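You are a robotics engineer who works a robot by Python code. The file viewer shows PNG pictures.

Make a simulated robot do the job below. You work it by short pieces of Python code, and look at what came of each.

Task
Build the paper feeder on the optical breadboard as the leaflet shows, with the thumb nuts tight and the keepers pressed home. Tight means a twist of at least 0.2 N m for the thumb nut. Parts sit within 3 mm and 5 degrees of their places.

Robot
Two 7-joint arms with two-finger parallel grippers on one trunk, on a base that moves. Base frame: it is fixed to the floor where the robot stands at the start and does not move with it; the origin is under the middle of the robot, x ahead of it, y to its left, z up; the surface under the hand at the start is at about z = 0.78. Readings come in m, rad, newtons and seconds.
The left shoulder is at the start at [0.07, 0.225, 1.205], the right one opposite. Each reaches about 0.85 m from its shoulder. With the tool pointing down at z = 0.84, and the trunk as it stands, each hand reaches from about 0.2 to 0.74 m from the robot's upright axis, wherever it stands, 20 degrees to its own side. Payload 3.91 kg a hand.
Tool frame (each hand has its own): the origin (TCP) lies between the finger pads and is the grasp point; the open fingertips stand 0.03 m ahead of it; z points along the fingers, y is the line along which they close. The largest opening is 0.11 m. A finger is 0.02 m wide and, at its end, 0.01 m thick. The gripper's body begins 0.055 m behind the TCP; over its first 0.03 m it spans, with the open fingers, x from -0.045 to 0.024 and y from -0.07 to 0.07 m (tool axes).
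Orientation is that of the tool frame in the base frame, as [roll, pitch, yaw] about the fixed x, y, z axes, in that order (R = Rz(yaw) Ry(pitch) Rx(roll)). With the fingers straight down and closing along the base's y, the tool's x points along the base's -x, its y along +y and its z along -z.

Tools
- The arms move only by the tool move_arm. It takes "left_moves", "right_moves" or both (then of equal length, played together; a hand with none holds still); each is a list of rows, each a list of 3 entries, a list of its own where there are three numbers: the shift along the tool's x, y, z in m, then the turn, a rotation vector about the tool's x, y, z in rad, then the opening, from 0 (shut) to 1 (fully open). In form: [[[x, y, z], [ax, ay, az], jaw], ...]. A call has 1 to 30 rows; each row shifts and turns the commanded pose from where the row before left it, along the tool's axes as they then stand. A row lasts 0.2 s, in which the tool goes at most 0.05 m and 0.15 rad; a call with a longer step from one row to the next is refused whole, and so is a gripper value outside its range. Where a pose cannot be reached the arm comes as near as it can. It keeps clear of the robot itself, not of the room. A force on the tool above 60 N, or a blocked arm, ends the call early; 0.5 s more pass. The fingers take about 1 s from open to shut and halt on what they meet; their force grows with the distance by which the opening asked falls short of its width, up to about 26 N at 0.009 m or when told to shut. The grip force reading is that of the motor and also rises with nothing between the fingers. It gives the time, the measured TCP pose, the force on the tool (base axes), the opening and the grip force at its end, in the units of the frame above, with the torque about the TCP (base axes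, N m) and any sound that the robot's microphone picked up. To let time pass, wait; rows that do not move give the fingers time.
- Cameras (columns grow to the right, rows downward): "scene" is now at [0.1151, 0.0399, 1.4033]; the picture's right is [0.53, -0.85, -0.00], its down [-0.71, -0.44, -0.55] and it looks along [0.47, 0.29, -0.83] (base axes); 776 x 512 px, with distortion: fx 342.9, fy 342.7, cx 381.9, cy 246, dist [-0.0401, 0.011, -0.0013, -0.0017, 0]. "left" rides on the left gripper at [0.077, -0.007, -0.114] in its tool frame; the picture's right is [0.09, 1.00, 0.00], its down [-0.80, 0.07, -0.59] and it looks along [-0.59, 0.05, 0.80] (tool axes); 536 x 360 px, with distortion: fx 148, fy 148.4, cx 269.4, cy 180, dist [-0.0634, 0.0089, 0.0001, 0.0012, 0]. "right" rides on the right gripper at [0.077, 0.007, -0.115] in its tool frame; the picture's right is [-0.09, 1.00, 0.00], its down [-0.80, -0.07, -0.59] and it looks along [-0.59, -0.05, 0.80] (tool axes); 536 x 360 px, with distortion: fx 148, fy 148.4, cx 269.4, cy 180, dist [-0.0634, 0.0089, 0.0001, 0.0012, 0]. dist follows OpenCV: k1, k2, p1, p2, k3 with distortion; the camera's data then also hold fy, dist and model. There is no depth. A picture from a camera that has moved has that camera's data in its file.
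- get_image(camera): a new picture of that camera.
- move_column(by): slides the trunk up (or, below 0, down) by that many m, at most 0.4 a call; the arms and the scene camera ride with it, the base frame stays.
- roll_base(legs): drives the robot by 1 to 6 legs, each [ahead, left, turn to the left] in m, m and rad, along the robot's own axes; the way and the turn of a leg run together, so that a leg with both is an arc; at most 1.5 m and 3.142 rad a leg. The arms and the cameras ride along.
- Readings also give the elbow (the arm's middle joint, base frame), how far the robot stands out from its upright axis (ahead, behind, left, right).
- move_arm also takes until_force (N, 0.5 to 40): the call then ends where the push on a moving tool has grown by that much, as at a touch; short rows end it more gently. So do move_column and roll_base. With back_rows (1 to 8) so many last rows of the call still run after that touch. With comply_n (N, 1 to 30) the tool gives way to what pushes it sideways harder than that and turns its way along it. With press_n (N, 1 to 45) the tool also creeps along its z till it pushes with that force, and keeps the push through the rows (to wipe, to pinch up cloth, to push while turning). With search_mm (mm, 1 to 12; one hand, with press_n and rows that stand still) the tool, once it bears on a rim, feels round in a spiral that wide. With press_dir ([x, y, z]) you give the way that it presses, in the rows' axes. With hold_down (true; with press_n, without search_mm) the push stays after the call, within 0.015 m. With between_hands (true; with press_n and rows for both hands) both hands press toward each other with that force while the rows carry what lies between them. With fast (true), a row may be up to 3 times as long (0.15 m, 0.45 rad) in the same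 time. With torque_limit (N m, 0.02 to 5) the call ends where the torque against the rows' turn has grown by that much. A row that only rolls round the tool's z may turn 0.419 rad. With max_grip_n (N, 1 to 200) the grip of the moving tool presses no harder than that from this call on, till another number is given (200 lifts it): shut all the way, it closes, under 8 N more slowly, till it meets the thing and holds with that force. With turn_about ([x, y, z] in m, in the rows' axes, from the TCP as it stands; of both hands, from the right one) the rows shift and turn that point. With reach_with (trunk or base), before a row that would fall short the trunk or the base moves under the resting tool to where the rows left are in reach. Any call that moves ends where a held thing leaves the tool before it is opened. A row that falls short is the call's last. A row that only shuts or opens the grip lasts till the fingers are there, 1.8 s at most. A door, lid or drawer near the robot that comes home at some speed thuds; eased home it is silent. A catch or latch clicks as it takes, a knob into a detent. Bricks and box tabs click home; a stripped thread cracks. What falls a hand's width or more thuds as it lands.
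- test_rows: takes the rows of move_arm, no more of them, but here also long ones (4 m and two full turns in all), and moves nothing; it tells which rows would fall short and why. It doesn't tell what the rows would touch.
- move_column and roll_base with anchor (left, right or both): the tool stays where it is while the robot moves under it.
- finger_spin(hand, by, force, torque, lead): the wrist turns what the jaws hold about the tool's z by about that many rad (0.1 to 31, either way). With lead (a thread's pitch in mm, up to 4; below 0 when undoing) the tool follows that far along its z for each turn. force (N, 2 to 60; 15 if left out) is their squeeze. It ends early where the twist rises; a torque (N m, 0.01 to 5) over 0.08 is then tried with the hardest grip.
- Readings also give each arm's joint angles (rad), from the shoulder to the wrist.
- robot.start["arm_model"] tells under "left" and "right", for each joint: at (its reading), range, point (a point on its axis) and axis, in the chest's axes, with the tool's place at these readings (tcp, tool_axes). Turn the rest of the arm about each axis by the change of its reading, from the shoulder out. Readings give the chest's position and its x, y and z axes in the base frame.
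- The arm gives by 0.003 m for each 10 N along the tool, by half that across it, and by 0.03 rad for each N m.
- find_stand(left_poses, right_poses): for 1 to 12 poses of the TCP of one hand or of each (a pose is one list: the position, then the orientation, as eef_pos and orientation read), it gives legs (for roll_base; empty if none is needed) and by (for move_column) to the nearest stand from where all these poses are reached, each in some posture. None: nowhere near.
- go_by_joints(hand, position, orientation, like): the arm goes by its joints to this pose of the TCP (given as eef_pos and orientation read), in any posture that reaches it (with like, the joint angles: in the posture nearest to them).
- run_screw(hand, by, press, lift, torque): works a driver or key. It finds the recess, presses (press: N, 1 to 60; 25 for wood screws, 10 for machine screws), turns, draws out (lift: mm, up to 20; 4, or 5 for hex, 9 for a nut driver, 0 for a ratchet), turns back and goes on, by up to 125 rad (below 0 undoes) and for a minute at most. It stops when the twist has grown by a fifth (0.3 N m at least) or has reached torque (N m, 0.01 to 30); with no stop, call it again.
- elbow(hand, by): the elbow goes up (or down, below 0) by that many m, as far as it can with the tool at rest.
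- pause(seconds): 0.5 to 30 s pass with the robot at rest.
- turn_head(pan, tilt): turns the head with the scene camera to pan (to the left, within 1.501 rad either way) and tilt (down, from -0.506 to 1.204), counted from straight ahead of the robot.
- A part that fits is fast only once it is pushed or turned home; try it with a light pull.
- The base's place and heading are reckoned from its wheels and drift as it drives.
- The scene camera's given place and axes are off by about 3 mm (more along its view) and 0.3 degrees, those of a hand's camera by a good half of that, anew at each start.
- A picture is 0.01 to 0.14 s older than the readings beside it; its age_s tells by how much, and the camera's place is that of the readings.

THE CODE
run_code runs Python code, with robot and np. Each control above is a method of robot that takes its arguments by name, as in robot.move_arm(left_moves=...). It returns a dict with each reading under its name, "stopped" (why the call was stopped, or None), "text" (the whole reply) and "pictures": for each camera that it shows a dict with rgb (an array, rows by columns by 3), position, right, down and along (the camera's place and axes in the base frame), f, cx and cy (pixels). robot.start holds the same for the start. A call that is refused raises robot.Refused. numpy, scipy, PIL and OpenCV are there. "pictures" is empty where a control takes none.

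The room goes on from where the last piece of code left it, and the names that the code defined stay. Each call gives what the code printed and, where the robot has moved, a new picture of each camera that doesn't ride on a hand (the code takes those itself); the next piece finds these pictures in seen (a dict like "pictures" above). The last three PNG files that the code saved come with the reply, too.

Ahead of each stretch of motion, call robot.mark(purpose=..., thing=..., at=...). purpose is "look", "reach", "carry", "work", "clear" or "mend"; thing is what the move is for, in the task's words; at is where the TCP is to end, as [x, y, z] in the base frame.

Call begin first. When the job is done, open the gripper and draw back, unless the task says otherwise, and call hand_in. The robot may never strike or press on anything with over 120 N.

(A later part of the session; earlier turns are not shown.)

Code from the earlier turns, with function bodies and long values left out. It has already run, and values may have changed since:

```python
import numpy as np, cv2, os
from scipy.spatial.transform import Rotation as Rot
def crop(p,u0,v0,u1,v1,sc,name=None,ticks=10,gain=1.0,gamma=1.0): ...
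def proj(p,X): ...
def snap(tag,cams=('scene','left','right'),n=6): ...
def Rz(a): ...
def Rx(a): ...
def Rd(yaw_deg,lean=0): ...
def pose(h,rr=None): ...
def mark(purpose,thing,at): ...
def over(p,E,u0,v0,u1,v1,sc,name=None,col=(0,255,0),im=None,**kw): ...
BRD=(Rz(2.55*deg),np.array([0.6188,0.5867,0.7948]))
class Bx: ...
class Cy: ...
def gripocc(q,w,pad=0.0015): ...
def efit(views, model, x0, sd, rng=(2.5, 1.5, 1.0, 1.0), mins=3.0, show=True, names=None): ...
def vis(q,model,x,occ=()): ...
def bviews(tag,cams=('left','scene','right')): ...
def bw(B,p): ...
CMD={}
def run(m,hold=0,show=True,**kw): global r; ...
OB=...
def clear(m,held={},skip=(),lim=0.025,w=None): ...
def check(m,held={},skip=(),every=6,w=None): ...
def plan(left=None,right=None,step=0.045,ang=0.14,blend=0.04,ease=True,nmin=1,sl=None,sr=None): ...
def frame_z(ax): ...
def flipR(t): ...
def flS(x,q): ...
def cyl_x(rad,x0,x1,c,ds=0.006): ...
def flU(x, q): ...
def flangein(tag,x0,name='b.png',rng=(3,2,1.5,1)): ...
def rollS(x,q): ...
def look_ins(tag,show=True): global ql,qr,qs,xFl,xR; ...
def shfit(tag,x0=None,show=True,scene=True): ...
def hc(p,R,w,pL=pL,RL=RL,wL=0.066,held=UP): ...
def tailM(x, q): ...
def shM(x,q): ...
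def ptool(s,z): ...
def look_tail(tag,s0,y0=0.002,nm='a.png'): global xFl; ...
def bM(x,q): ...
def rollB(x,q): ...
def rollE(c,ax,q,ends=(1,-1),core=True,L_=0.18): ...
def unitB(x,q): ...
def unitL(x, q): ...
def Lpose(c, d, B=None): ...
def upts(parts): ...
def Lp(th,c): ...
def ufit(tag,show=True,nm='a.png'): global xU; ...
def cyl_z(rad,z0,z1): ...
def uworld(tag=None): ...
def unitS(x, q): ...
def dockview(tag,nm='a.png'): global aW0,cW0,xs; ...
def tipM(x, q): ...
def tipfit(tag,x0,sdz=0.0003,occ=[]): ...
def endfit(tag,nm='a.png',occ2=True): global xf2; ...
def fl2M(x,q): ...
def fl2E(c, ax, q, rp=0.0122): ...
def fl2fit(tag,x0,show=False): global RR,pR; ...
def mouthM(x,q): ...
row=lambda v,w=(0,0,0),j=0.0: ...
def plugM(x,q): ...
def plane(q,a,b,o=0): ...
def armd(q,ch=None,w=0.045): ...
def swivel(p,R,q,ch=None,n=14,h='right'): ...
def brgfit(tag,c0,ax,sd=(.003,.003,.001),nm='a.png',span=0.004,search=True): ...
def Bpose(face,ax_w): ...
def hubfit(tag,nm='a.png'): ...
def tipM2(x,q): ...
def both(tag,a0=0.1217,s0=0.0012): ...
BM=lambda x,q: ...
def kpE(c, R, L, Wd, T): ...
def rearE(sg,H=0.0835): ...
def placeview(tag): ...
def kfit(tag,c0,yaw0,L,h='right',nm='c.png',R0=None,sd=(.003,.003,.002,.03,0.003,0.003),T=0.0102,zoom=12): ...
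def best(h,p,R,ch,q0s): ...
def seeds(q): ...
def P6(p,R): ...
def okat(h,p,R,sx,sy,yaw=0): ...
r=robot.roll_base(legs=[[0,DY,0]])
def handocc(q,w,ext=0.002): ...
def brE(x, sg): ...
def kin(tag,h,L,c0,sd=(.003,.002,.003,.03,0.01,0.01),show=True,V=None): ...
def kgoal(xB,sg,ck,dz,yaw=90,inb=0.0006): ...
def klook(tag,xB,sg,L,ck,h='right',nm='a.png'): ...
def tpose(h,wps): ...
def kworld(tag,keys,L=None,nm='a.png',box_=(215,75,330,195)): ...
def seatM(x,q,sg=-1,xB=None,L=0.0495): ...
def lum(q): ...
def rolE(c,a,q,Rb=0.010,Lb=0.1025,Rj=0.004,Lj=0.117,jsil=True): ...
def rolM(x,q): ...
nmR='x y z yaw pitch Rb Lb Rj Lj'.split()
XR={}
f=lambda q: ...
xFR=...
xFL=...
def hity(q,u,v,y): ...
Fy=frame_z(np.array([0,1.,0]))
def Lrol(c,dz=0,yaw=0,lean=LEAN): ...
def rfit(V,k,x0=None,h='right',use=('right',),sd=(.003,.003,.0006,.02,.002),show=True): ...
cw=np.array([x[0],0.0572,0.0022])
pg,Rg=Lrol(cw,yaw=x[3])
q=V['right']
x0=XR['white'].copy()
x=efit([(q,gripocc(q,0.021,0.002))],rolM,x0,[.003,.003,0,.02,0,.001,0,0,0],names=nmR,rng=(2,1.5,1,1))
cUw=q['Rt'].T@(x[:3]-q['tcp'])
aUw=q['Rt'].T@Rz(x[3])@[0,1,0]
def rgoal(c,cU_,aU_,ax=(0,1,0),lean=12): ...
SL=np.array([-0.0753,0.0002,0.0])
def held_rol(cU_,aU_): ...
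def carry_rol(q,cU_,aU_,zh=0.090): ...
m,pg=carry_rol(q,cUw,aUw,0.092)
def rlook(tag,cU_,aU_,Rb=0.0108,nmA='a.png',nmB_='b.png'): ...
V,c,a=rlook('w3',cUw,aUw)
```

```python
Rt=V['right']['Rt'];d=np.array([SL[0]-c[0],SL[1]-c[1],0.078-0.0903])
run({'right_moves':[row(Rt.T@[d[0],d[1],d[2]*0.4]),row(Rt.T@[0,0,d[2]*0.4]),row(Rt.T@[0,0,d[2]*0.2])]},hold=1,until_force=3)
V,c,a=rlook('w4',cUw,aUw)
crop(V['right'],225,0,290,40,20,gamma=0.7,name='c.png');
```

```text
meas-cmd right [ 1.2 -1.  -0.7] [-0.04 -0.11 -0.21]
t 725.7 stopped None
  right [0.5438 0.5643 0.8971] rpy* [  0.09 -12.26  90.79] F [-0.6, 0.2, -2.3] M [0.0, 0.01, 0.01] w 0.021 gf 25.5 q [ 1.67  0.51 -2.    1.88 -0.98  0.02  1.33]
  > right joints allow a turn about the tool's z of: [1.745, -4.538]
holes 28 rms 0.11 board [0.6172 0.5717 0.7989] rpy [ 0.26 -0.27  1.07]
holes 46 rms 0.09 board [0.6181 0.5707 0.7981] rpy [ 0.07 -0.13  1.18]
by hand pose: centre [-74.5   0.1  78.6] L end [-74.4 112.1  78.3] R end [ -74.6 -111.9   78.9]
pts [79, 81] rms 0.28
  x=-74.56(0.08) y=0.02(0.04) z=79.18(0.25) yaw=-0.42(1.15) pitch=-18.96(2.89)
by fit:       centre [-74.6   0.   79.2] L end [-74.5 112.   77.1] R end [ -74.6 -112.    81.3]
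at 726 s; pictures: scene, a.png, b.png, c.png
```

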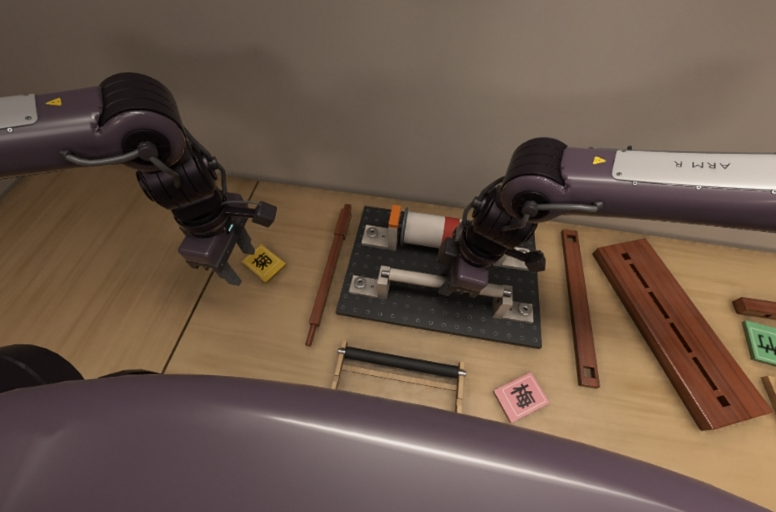

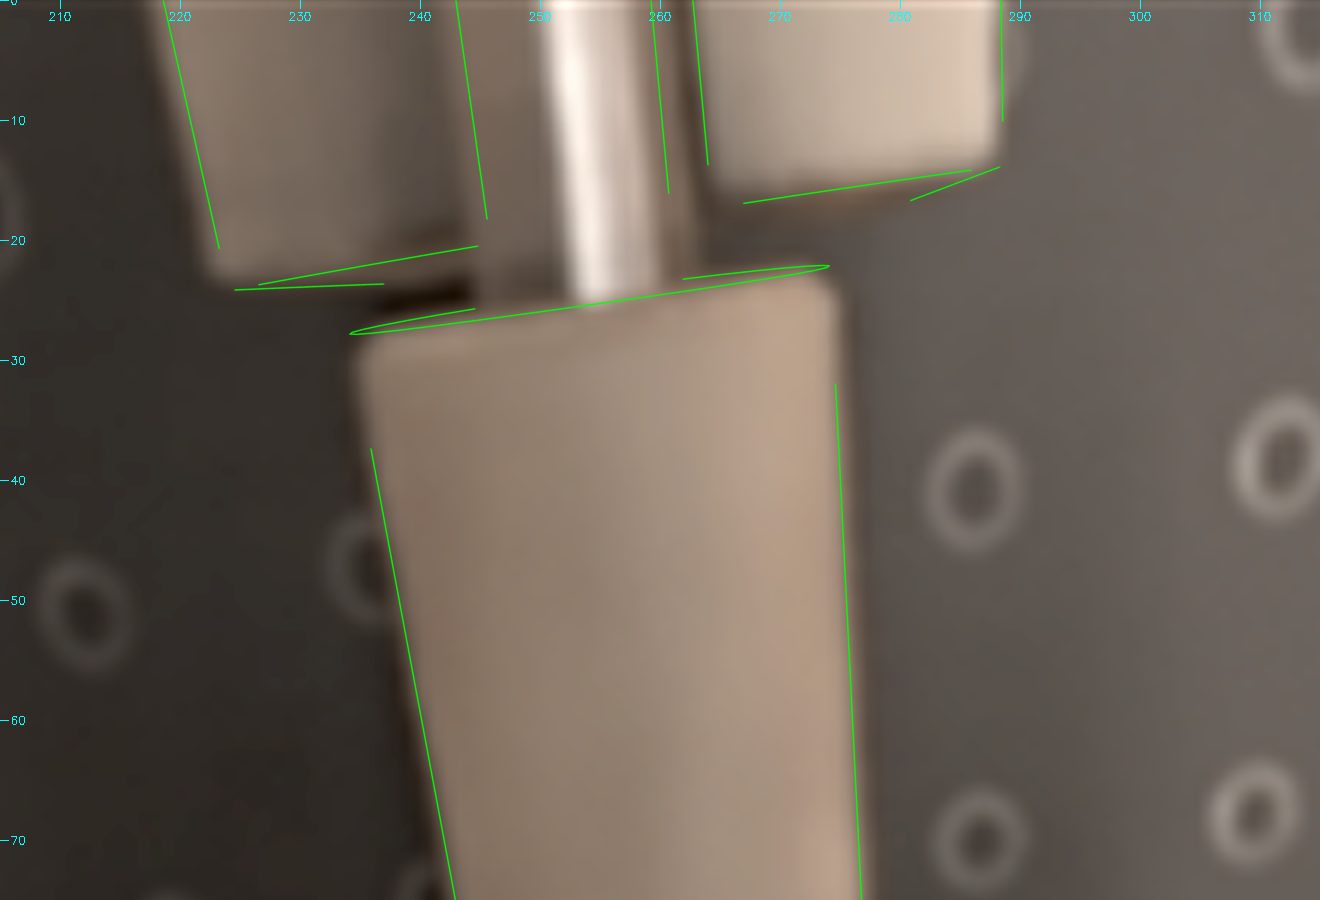

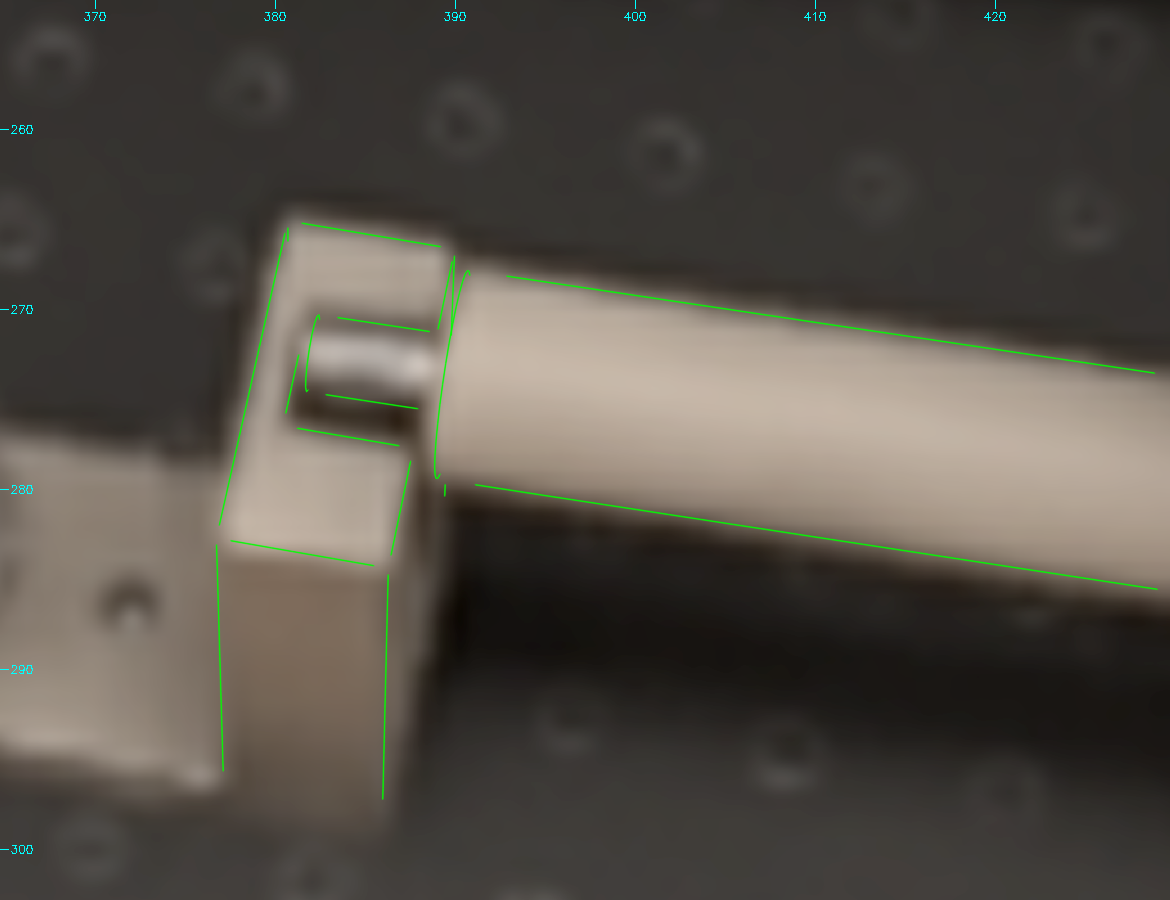

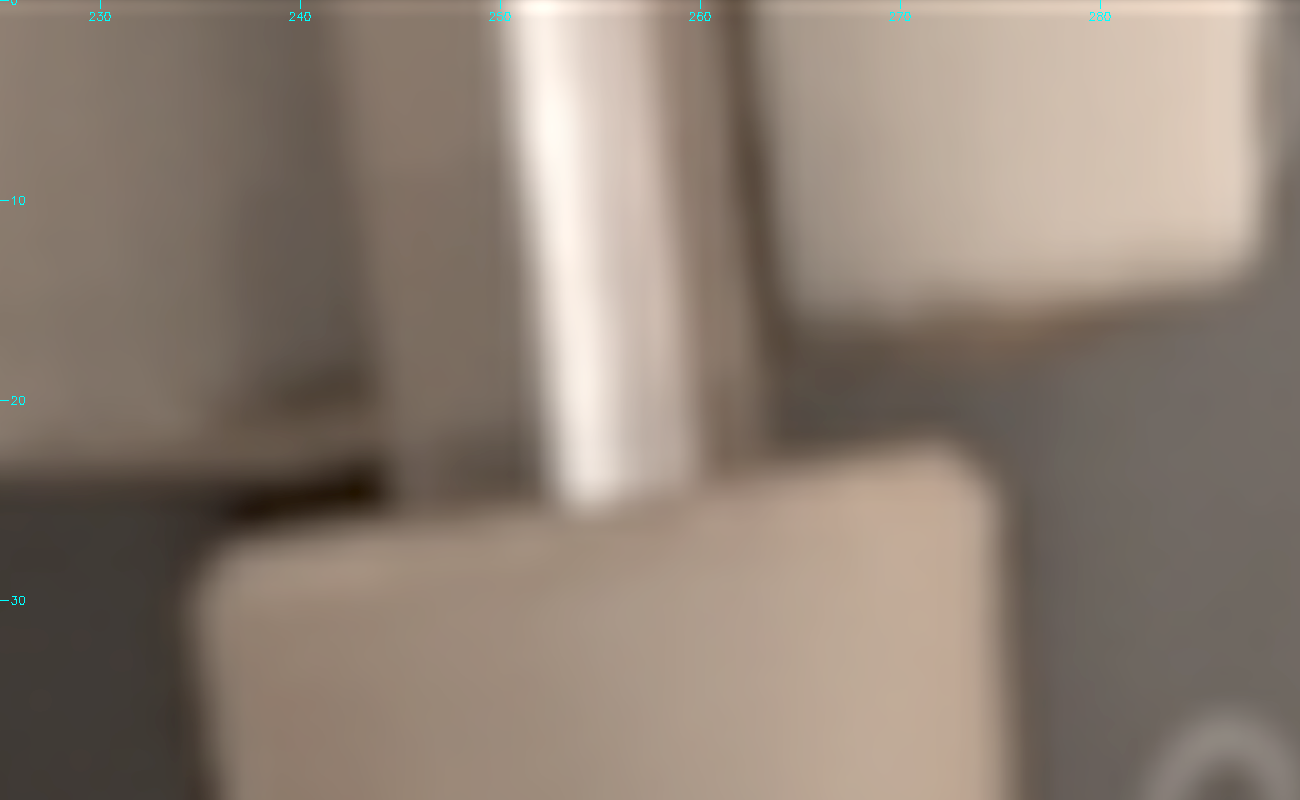

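```python
Rt=V['right']['Rt'];mark('carry','white roller',pose('right')[0]-[0,0,0.0475])
rows=[row(Rt.T@[-0.0009,0.0001,-0.001])]+[row(Rt.T@[0,0,-0.002])]*4+[row(Rt.T@[0,0,-0.004])]*8+[row(Rt.T@[0,0,-0.002])]*6
run({'right_moves':rows},until_force=5)
V,c,a=rlook('w5',cUw,aUw)
```

```text
t 729.5 stopped stopped in row 16 (right hand): the force on the tool changed by as much as was asked; the commanded pose now lies on the row's line, as far along as the tool got
  right [0.5425 0.5658 0.8543] rpy* [  0.03 -12.38  90.73] F [-0.7, -0.8, -1.6] M [0.07, 0.01, 0.04] w 0.021 gf 25.7 q [ 1.6   0.48 -2.05  1.82 -0.9  -0.03  1.28]
  > right joints allow a turn about the tool's z of: [1.92, -4.538]
  > stopped in row 16 (right hand): the force on the tool changed by as much as was asked; the commanded pose now lies on the row's line, as far along as the tool got
holes 25 rms 0.09 board [0.6173 0.5716 0.7972] rpy [ 0.11 -0.09  1.17]
holes 43 rms 0.13 board [0.6179 0.5706 0.7982] rpy [ 0.07 -0.15  1.18]
by hand pose: centre [-75.3   0.3  35.8] L end [-75.2 112.3  35.8] R end [ -75.5 -111.7   35.7]
pts [72, 70] rms 0.23
  x=-75.41(0.08) y=0.16(0.05) z=37.35(0.26) yaw=-1.07(1.10) pitch=-17.00(3.08)
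by fit:       centre [-75.4   0.2  37.4] L end [-75.3 112.1  35.5] R end [ -75.5 -111.8   39.3]
at 729 s; pictures: scene, a.png, b.png
```

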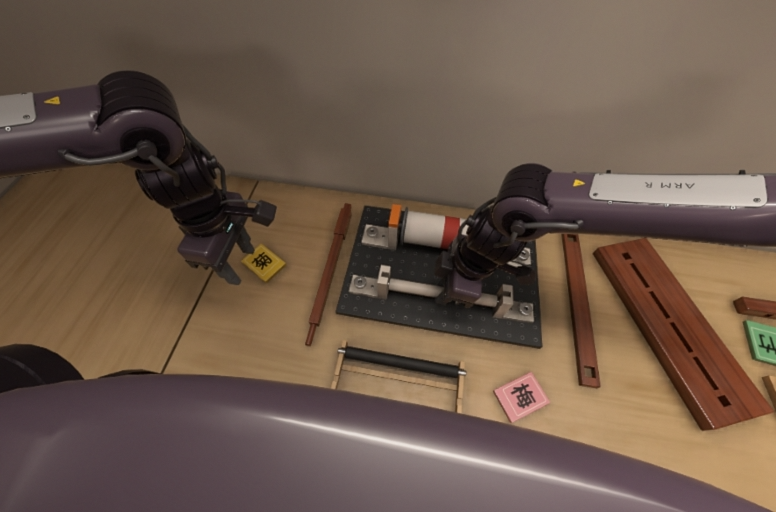

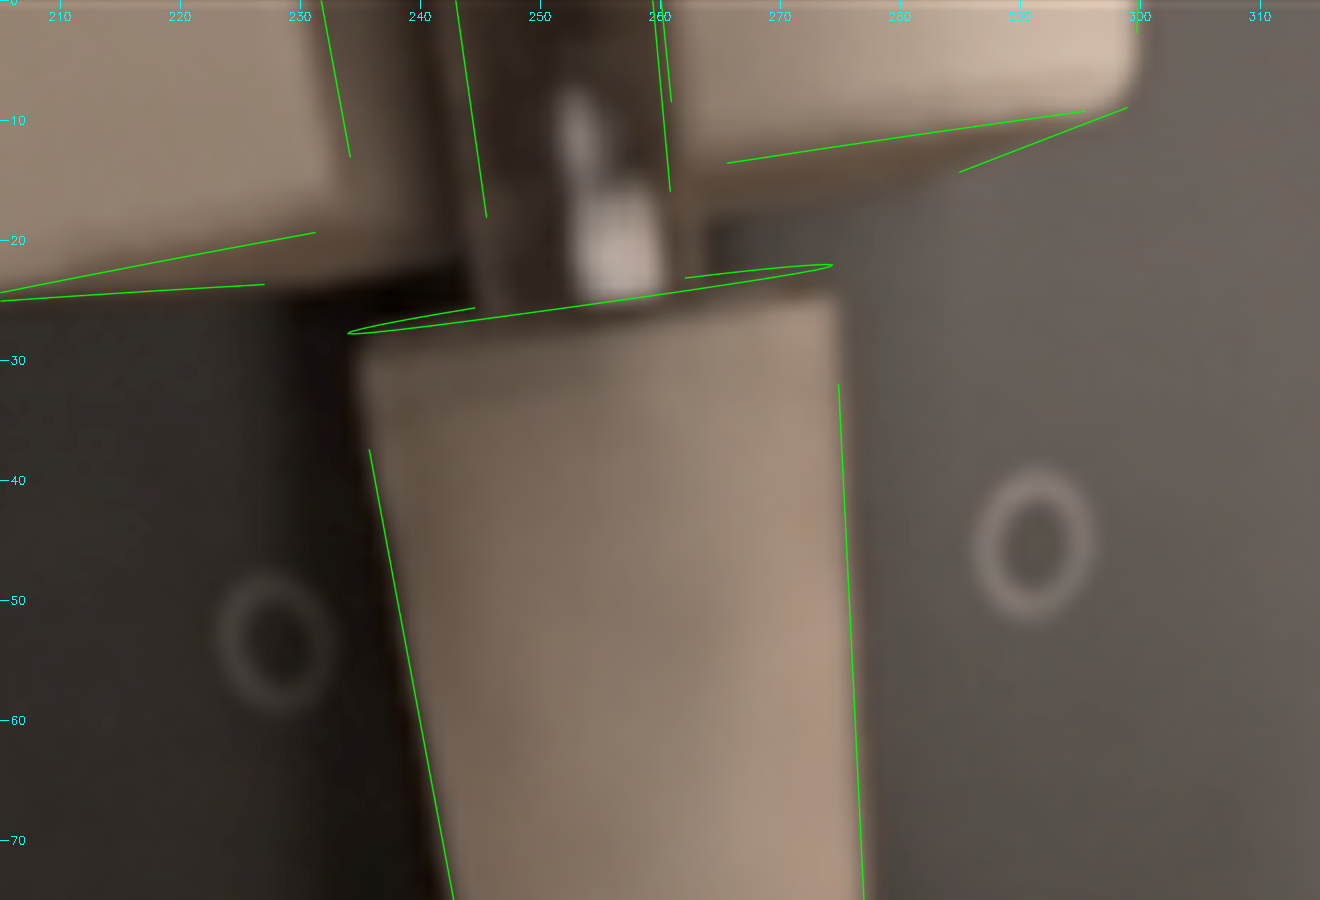

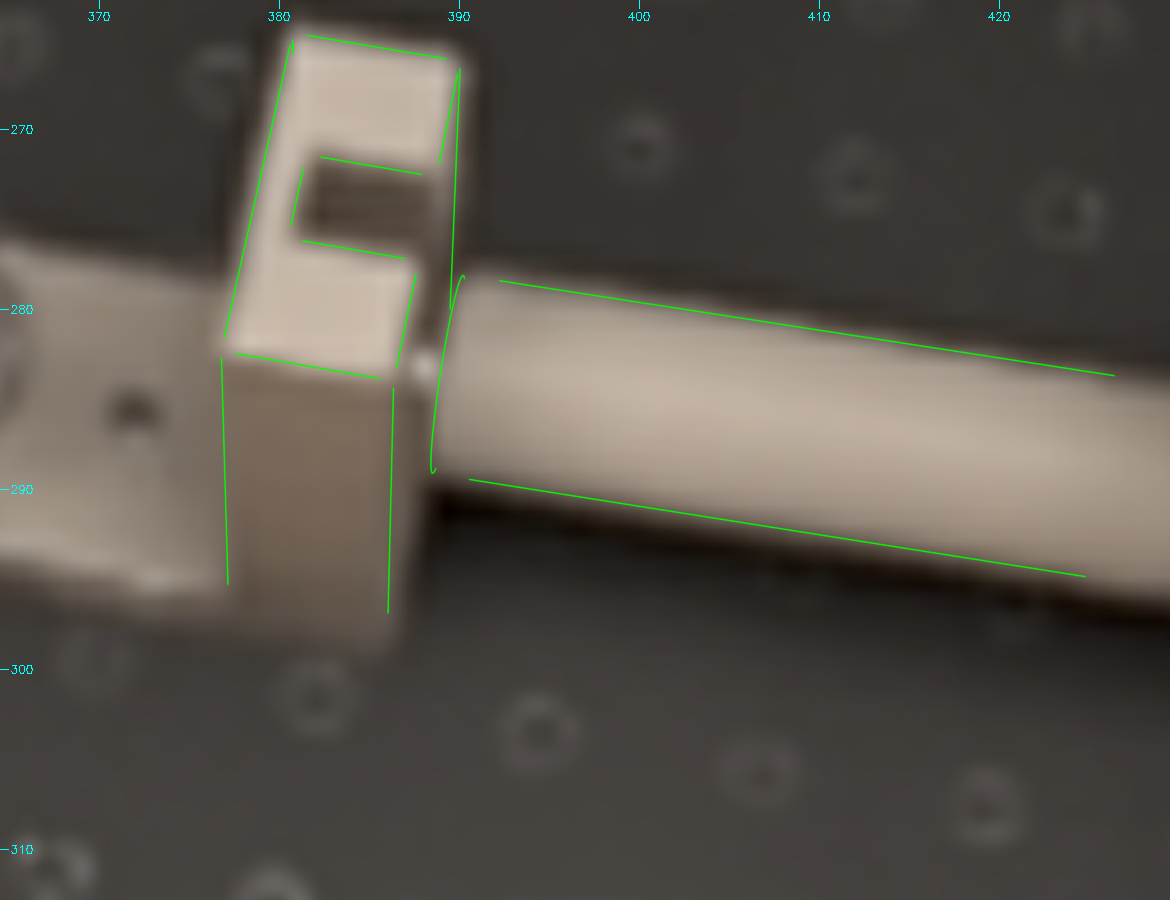

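```python
OB['white']=[Cy(0.011,-0.1024,0.1024,Fy,np.array([-0.0753,0,0.0355])),Cy(0.005,-0.117,0.117,Fy,np.array([-0.0753,0,0.0355]))]
q=V['right'];p0=q['tcp'];cb=np.array([-0.2104,0.0574,0.002]);pb,Rb2=Lrol(cb,0.035)
m=plan(right=[(p0+[0,0,0.038],q['Rt'],0.33),(pb+[0.02,-0.008,0.035],Rb2,0.33),(pb,Rb2,0.33)],sr=q,blend=0.025,step=0.035)
check(m,skip=('rack',),every=30,w={'right':0.036})
mark('clear','white roller',bw(BRD,p0+[0,0,0.038]));run({'right_moves':[row([0,0,0],j=0.33)]},show=False)
mark('reach','black roller',bw(BRD,pb));run(m,hold=1)
snap('b1',('right','scene'));V=bviews('b1',('right','scene'));q=V['right'];print(q['tcp'],pb)
x0=XR['black'].copy();x0[5]=0.0106;x0[2]=0.002;x=rfit(V,'black',x0=x0)
qs=V['scene'];xw=efit([(qs,brE(xFR,-1)[1]+brE(xFL,1)[1]+handocc(q,0.036)+[Cy(0.07,-0.5,-0.1,q['Rt'],q['tcp'])])],rolM,[-0.0753,0,0.0355,0,0,0.0105,0.1024,0.005,0.117],[0.0002,.002,.003,0,.02,0.0005,0,0,0],names=nmR,rng=(1.5,1,1))
```

```text
7 rows: every row is in reach
 clearance right {'fing-white': (7, 0), 'fing-black': (21, 6)}
   6 [0.404 0.619 0.858] [ 1.53  0.32 -2.02  2.12 -0.96 -0.3   1.68] e 0.000 elbow [0.48 0.31 1.22]
  meas-cmd right [-0.3 -0.6  0. ] [0.07 0.23 0.47]
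t 732.2 stopped None
  right [0.4062 0.6207 0.8568] rpy* [  0.15 -12.26  91.42] F [-0.7, -0.4, -0.2] M [0.0, 0.03, -0.01] w 0.0368 gf 0.1 q [ 1.55  0.3  -2.04  2.12 -0.95 -0.29  1.68]
  > right joints allow a turn about the tool's z of: [1.396, -5.061]
holes 22 rms 0.10 board [0.6178 0.5733 0.7967] rpy [ 0.4  -0.04  1.26]
holes 28 rms 0.10 board [0.6181 0.5705 0.7982] rpy [ 0.07 -0.01  1.17]
[-0.2105  0.0541  0.0588] [-0.2104  0.0529  0.058 ]
pts [141] rms 0.18
  x=-210.54(0.04) y=57.23(0.06) z=1.92(0.37) yaw=-0.54(0.66) pitch=0.36(1.92)
black in tool [ 8.6 -0.2 56.3] axis in tool [ 0.9789  0.0043 -0.2041]
pts [24] rms 0.15
  x=-75.30(0.20) y=0.14(0.26) z=35.30(1.61) pitch=-4.02(16.49) Rb=10.95(0.22)
at 732 s; pictures: scene, a.png
```

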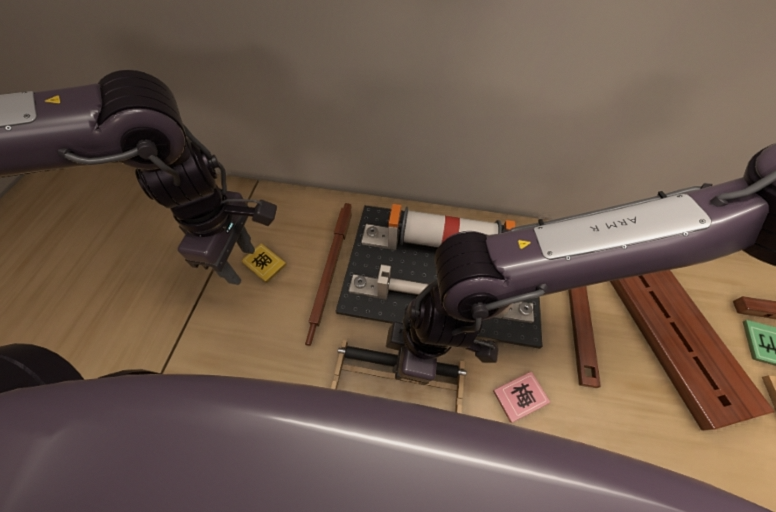

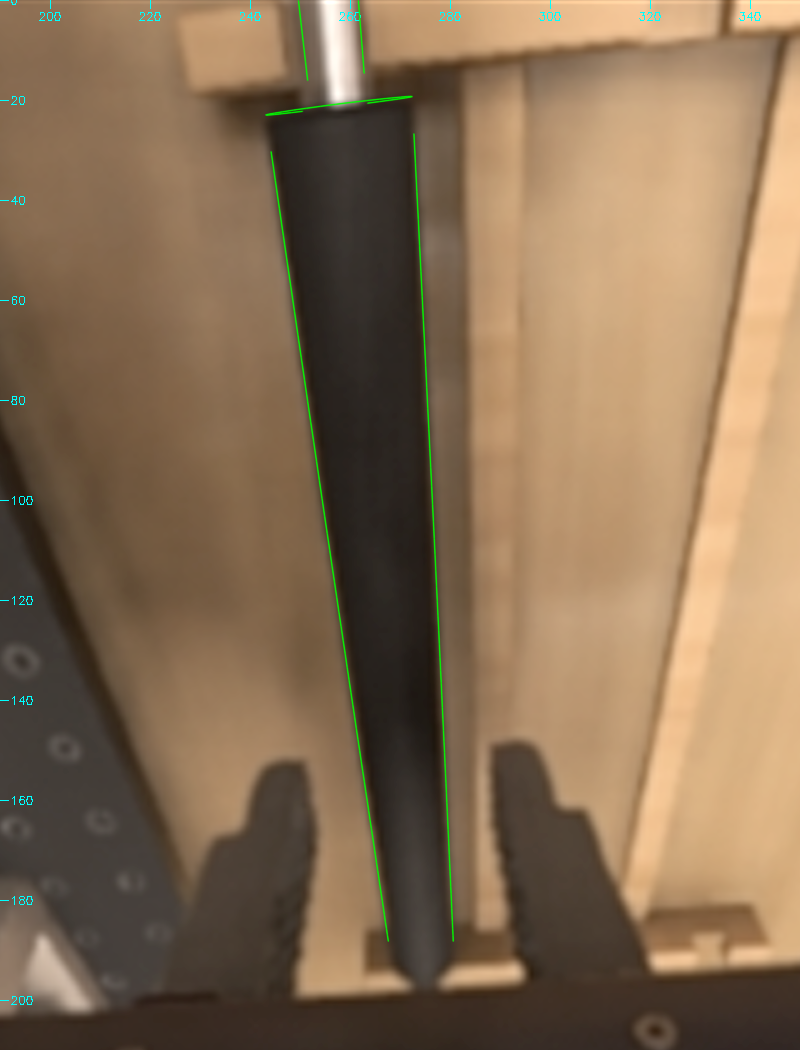

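```python
pg,Rg=Lrol([x[0],x[1],0.0022],yaw=x[3]);print(pg,q['tcp'])
m=plan(right=[(pg,Rg,0.31)],sr=q,step=0.012)
mark('reach','black roller',bw(BRD,pg));run(m,hold=1,until_force=4)
if not r['stopped']:
    run({'right_moves':[row([0,0,0],j=0.0),row([0,0,0],j=0.0)]})
snap('b2',('right','scene'));V=bviews('b2',('right','scene'));q=V['right'];print(q['tcp'])
x0=XR['black'].copy();x0[5]=0.0106;x0[2]=0.002;x0[4]=0
x=efit([(q,gripocc(q,0.021,0.002))],rolM,x0,[.003,.003,0,.02,0,.001,0,0,0],names=nmR,rng=(2,1.5,1,1))
over(q,vis(q,rolM,x,gripocc(q,0.021,0.002)),190,0,350,210,5,gamma=0.8,name='a.png',ticks=20)
cUb=q['Rt'].T@(x[:3]-q['tcp']);aUb=q['Rt'].T@Rz(x[3])@[0,1,0];print(cUb,aUb)
m,pg=carry_rol(q,cUb,aUb,0.090);OB.pop('black');check(m,held={'right':held_rol(cUb,aUb)},skip=('rack',),every=30);print(np.round([a[0] for a in m['right_moves'][:3]],3))
```

```text
[-0.2105  0.0528  0.0232] [-0.2105  0.0541  0.0588]
  meas-cmd right [ 0.5 -2.1  0.2] [0.16 0.15 0.15]
t 734.3 stopped None
  right [0.4071 0.618  0.8214] rpy* [ -0.09 -12.55  90.91] F [-0.6, 0.4, 0.1] M [0.01, -0.01, 0.01] w 0.0348 gf 0.0 q [ 1.47  0.31 -2.09  2.05 -0.88 -0.35  1.59]
  > right joints allow a turn about the tool's z of: [1.571, -4.887]
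  meas-cmd right [-0.8 -1.3 -0.7] [0.05 0.21 0.11]
t 735.3 stopped None
  right [0.4058 0.6188 0.8205] rpy* [ -0.03 -12.43  90.85] F [0.4, 0.0, 0.7] M [0.07, -0.02, -0.05] w 0.021 gf 25.9 q [ 1.47  0.3  -2.09  2.05 -0.88 -0.35  1.59]
  > right joints allow a turn about the tool's z of: [1.571, -4.887]
holes 19 rms 0.18 board [0.6184 0.5728 0.7984] rpy [ 0.32 -0.14  1.2 ]
holes 31 rms 0.11 board [0.618  0.5706 0.7982] rpy [0.07 0.03 1.16]
[-0.2108  0.0514  0.0222]
pts [84] rms 0.19
  x=-210.69(0.07) y=57.13(0.04) yaw=-0.78(1.05) Rb=10.66(0.03)
[-0.0013 -0.0001  0.021 ] [-0.9776  0.0033  0.2104]
9 rows: every row is in reach
 clearance right {'held-FR': (9, 8), 'held-FL': (9, 8), 'held-table': (15, 0), 'fing-table': (15, 0)}
   8 [0.54  0.562 0.91 ] [ 1.71  0.52 -1.99  1.91 -0.99  0.05  1.35] e 0.000 elbow [0.46 0.25 1.27]
[[-0.003  0.    -0.014]
 [-0.004 -0.003 -0.026]
 [ 0.006 -0.016 -0.019]]
at 735 s; pictures: scene, a.png
```

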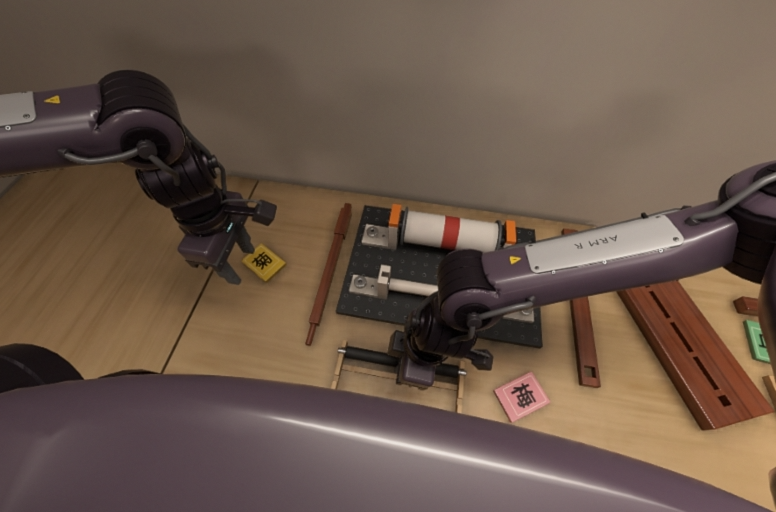

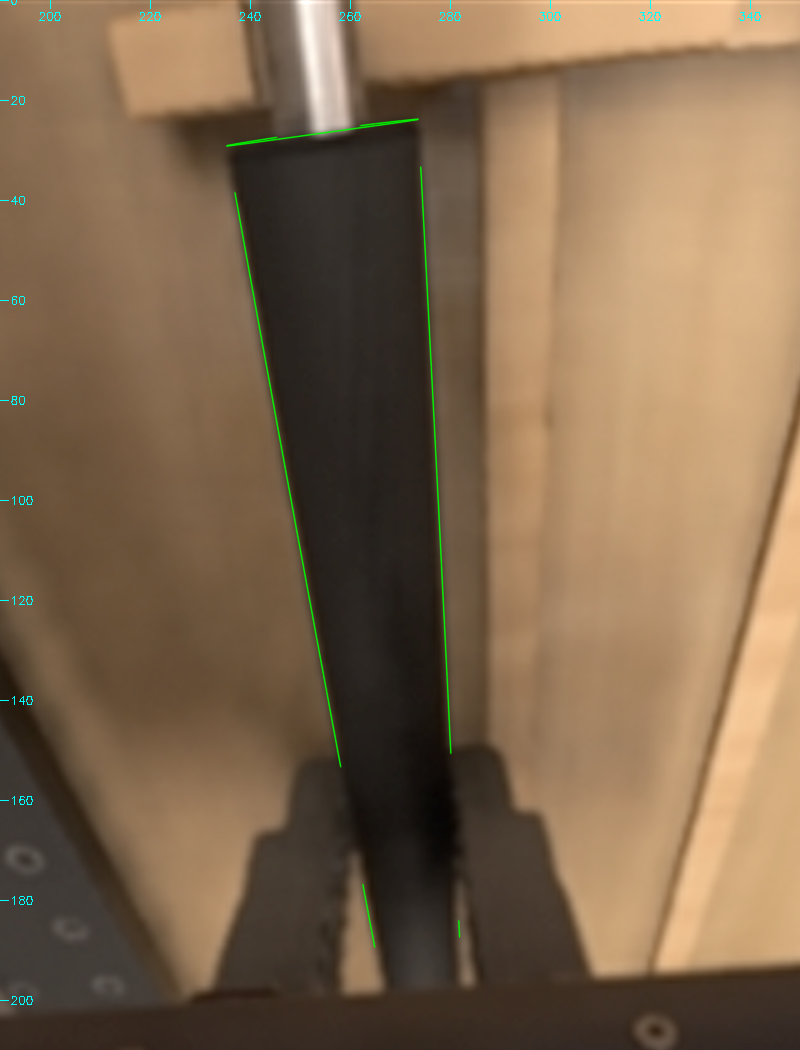

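```python
m,pg=carry_rol(q,cUb,aUb,0.088);m['right_moves']=[row(np.array(m['right_moves'][0][0])*0.35),row(np.array(m['right_moves'][0][0])*0.65,m['right_moves'][0][1])]+m['right_moves'][1:]
clear(m,{'right':held_rol(cUb,aUb)},('rack',))
mark('carry','black roller',bw(BRD,pg));run(m,hold=1)
V,c,a=rlook('b3',cUb,aUb,Rb=0.01066)
```

```text
clearance right {'held-FR': (7, 9), 'held-FL': (7, 9), 'held-table': (10, 0), 'fing-table': (11, 0)}
  meas-cmd right [-0.9 -1.8 -0.1] [0.05 0.03 0.18]
t 737.7 stopped None
  right [0.5415 0.5633 0.9077] rpy* [ -0.32 -12.43  91.02] F [0.3, -0.4, -2.0] M [0.0, 0.02, -0.05] w 0.0209 gf 26.3 q [ 1.68  0.53 -1.97  1.9  -1.    0.02  1.33]
  > right joints allow a turn about the tool's z of: [1.745, -4.538]
holes 35 rms 0.40 board [0.6188 0.5737 0.7989] rpy [ 0.07 -0.13  1.11]
holes 47 rms 0.11 board [0.6182 0.5706 0.7981] rpy [-0.01 -0.2   1.17]
by hand pose: centre [-75.7  -0.3  89.4] L end [-75.8 111.7  89.9] R end [ -75.6 -112.3   88.9]
pts [68, 84] rms 0.26
  x=-75.57(0.08) y=-0.29(0.05) z=86.76(0.36) yaw=-2.55(1.20) pitch=0.20(3.29)
by fit:       centre [-75.6  -0.3  86.8] L end [-75.3 111.7  86.8] R end [ -75.9 -112.3   86.7]
at 738 s; pictures: scene, a.png, b.png
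```

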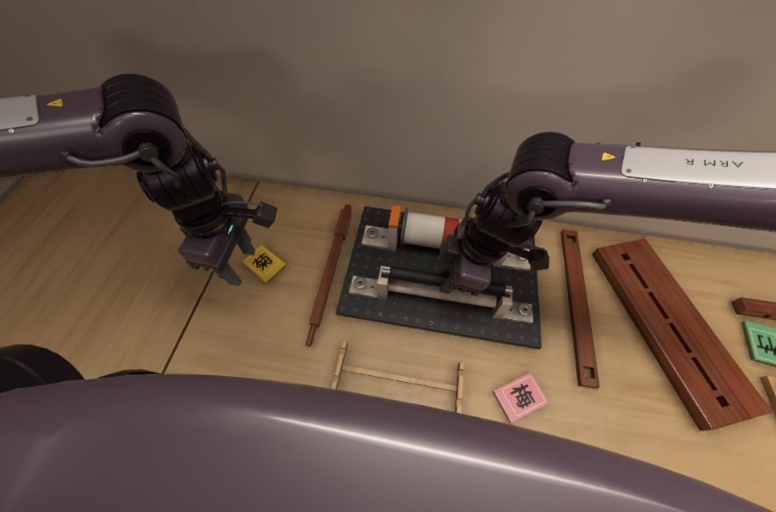

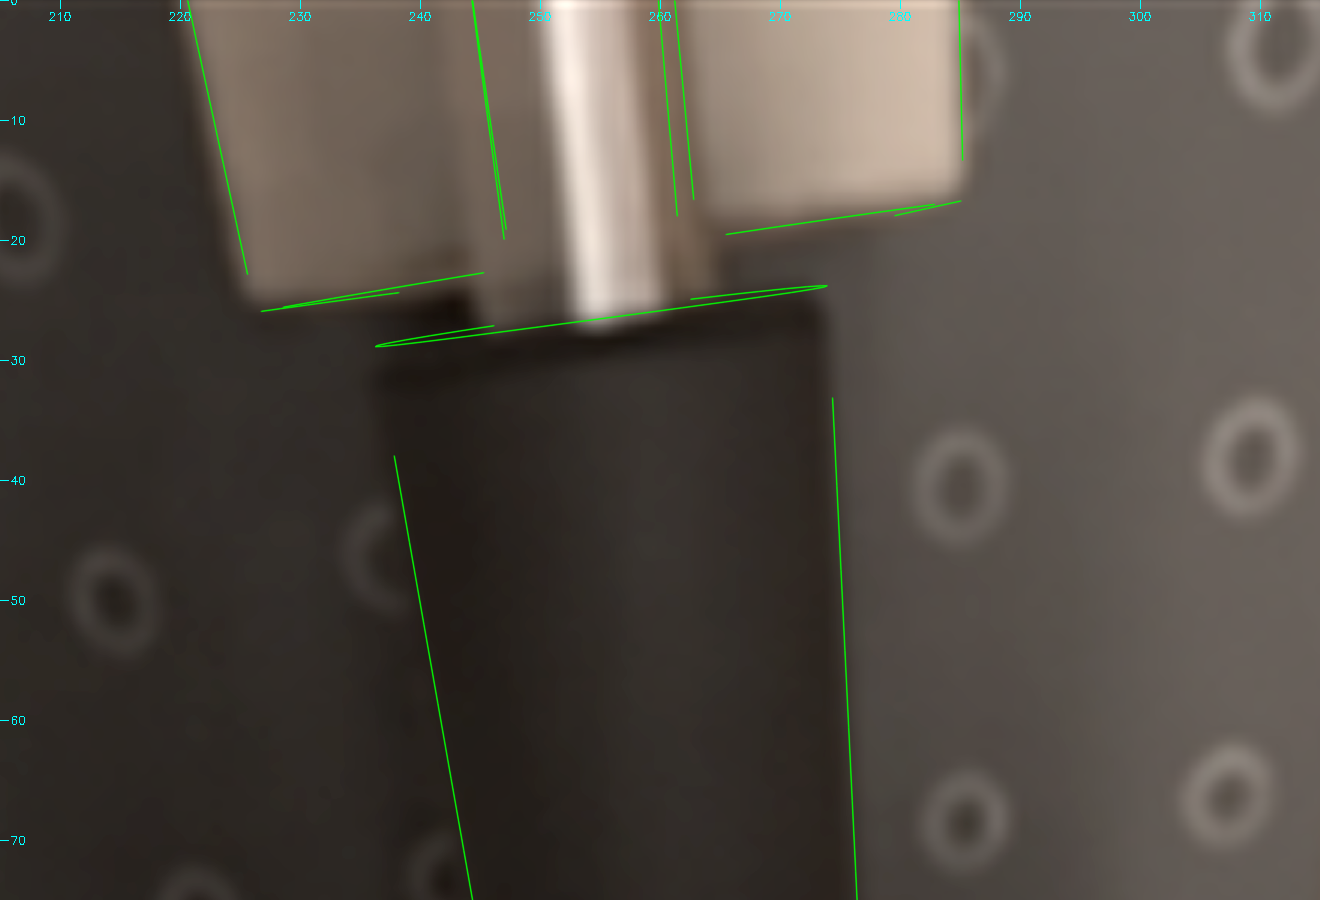

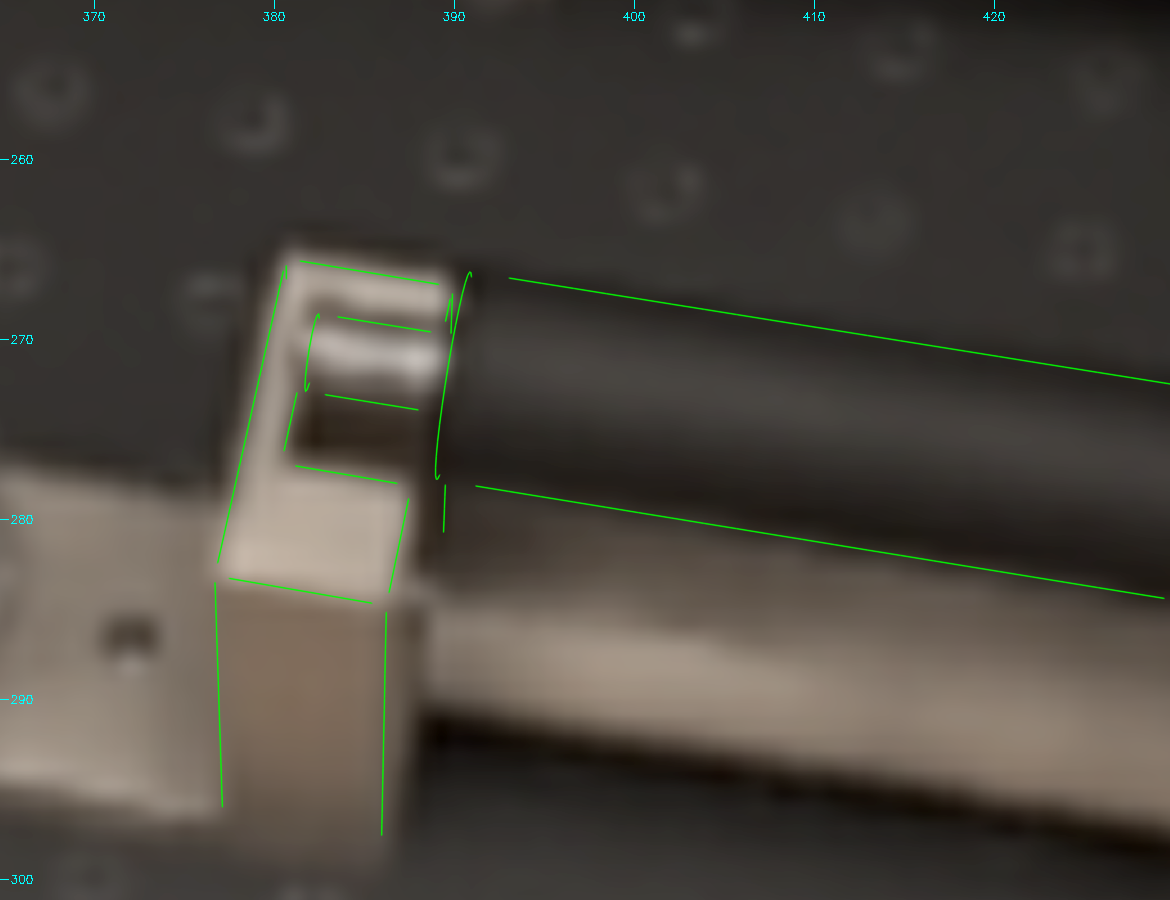

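```python
Rt=V['right']['Rt'];mark('carry','black roller',pose('right')[0]-[0,0,0.0315])
rows=[row(Rt.T@[0.0003,0.0004,-0.004]),row(Rt.T@[0,0,-0.004])]+[row(Rt.T@[0,0,-0.0025])]*4+[row(Rt.T@[0,0,-0.004])]*2+[row(Rt.T@[0,0,-0.002])]*6
run({'right_moves':rows},until_force=5)
V,c,a=rlook('b4',cUb,aUb,Rb=0.01066)
```

```text
t 740.0 stopped stopped in row 9 (right hand): the force on the tool changed by as much as was asked; the commanded pose now lies on the row's line, as far along as the tool got
  right [0.5428 0.5653 0.8859] rpy* [ -0.38 -12.43  91.02] F [-0.2, -0.7, -2.0] M [0.0, 0.0, 0.02] w 0.0209 gf 26.3 q [ 1.64  0.52 -1.99  1.87 -0.97 -0.01  1.31]
  > right joints allow a turn about the tool's z of: [1.745, -4.538]
  > stopped in row 9 (right hand): the force on the tool changed by as much as was asked; the commanded pose now lies on the row's line, as far along as the tool got
holes 30 rms 0.31 board [0.6177 0.5725 0.7981] rpy [ 0.2  -0.27  1.09]
holes 45 rms 0.11 board [0.618  0.5707 0.7982] rpy [ 0.08 -0.11  1.19]
by hand pose: centre [-75.4   0.4  66.8] L end [-75.6 112.4  67.4] R end [ -75.2 -111.6   66.3]
pts [70, 71] rms 0.19
  x=-75.26(0.08) y=0.50(0.04) z=65.32(0.31) yaw=-1.79(1.21) pitch=3.90(3.22)
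by fit:       centre [-75.3   0.5  65.3] L end [-75.1 112.5  65.8] R end [ -75.5 -111.5   64.9]
at 740 s; pictures: scene, a.png, b.png
```

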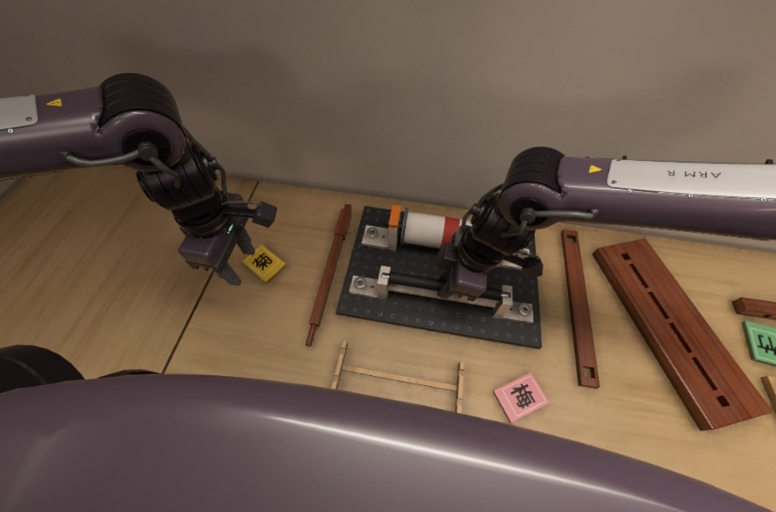

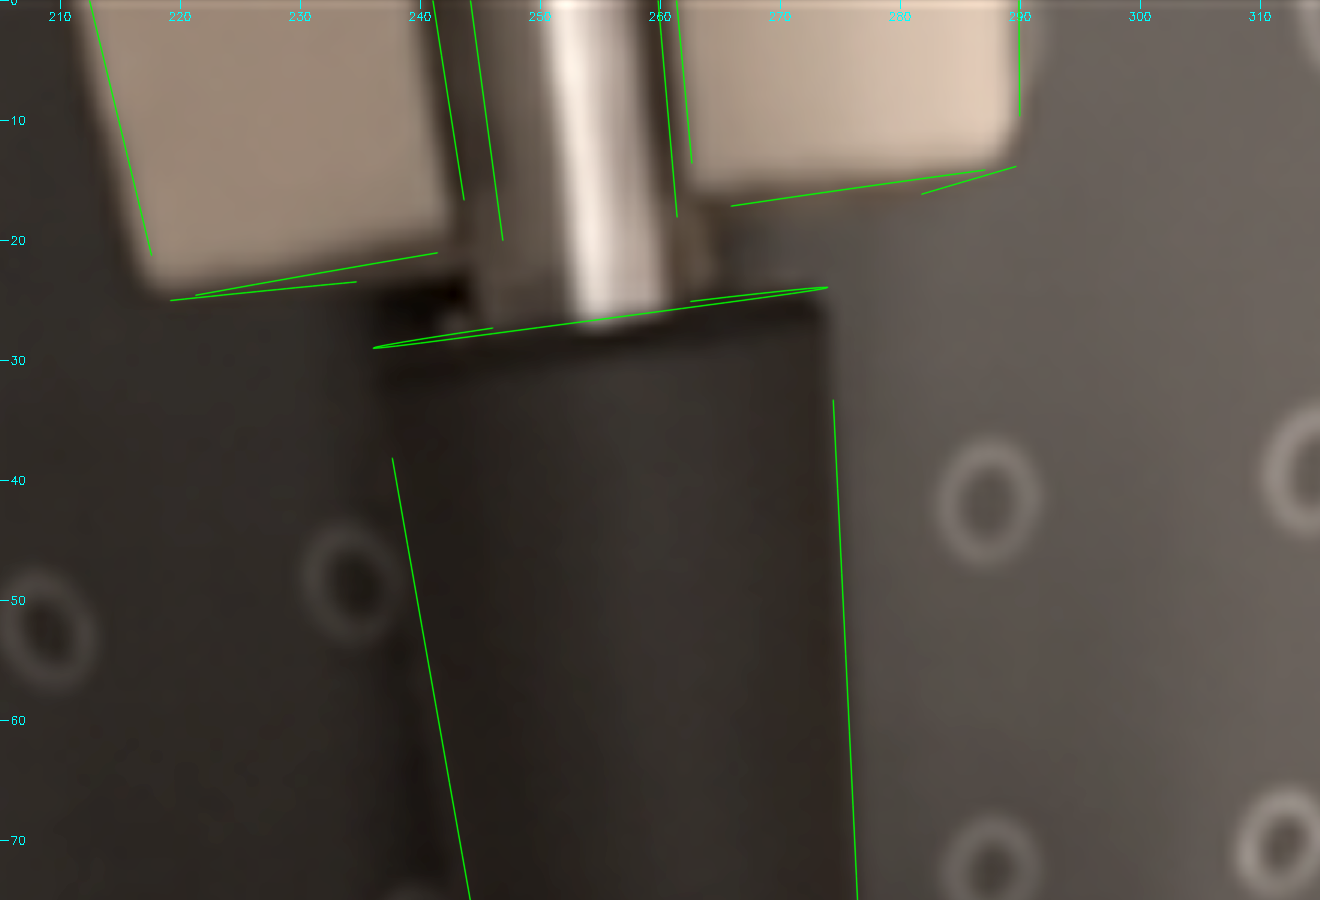

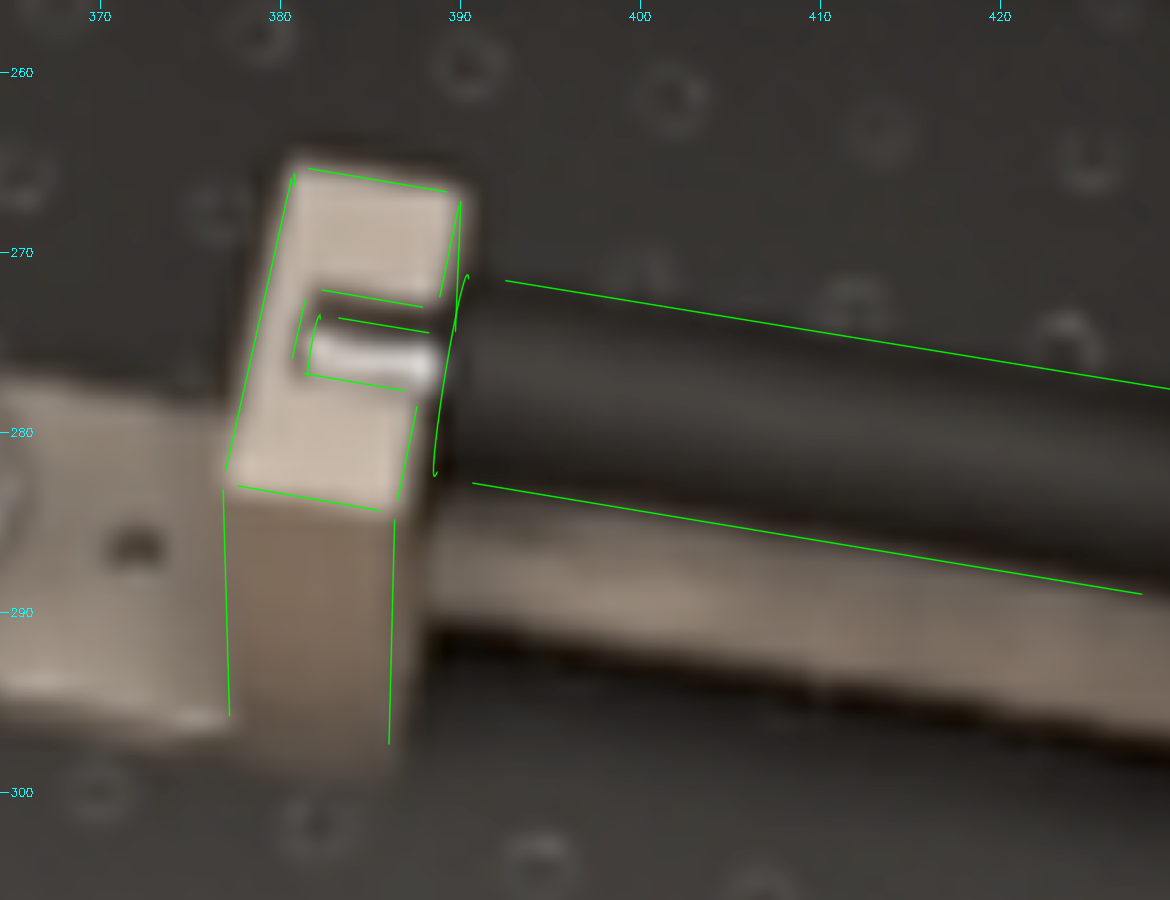

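```python
Rt=V['right']['Rt'];CMD['right']=pose('right')
run({'right_moves':[row(Rt.T@[0,0,-0.0015])]*3},hold=3,until_force=7);print(r.get('right_mean force'))
V,c,a=rlook('b5',cUb,aUb,Rb=0.01066,nmA=None,nmB_=None)
```

```text
meas-cmd right [-0.6 -2.3 -0.8] [ 0.11  0.   -0.  ]
t 741.5 stopped None
  right [0.5422 0.563  0.8806] rpy* [ -0.38 -12.55  91.02] F [2.2, -2.0, 0.0] M [0.01, -0.06, 0.02] w 0.0209 gf 26.1 q [ 1.63  0.51 -2.    1.87 -0.96 -0.02  1.3 ]
  > right joints allow a turn about the tool's z of: [1.745, -4.538]
[2.55, -1.56, -0.86]
holes 28 rms 0.22 board [0.6167 0.5725 0.7966] rpy [ 0.01 -0.06  1.12]
holes 45 rms 0.10 board [0.6181 0.5706 0.7982] rpy [ 0.04 -0.18  1.18]
by hand pose: centre [-75.6   0.5  62.4] L end [-75.8 112.5  63.1] R end [ -75.4 -111.5   61.6]
pts [60, 70] rms 0.2
  x=-75.46(0.09) y=0.55(0.04) z=61.40(0.35) yaw=-2.23(1.35) pitch=7.93(3.25)
by fit:       centre [-75.5   0.6  61.4] L end [-75.2 112.5  62.3] R end [ -75.7 -111.4   60.5]
at 741 s; pictures: scene
```

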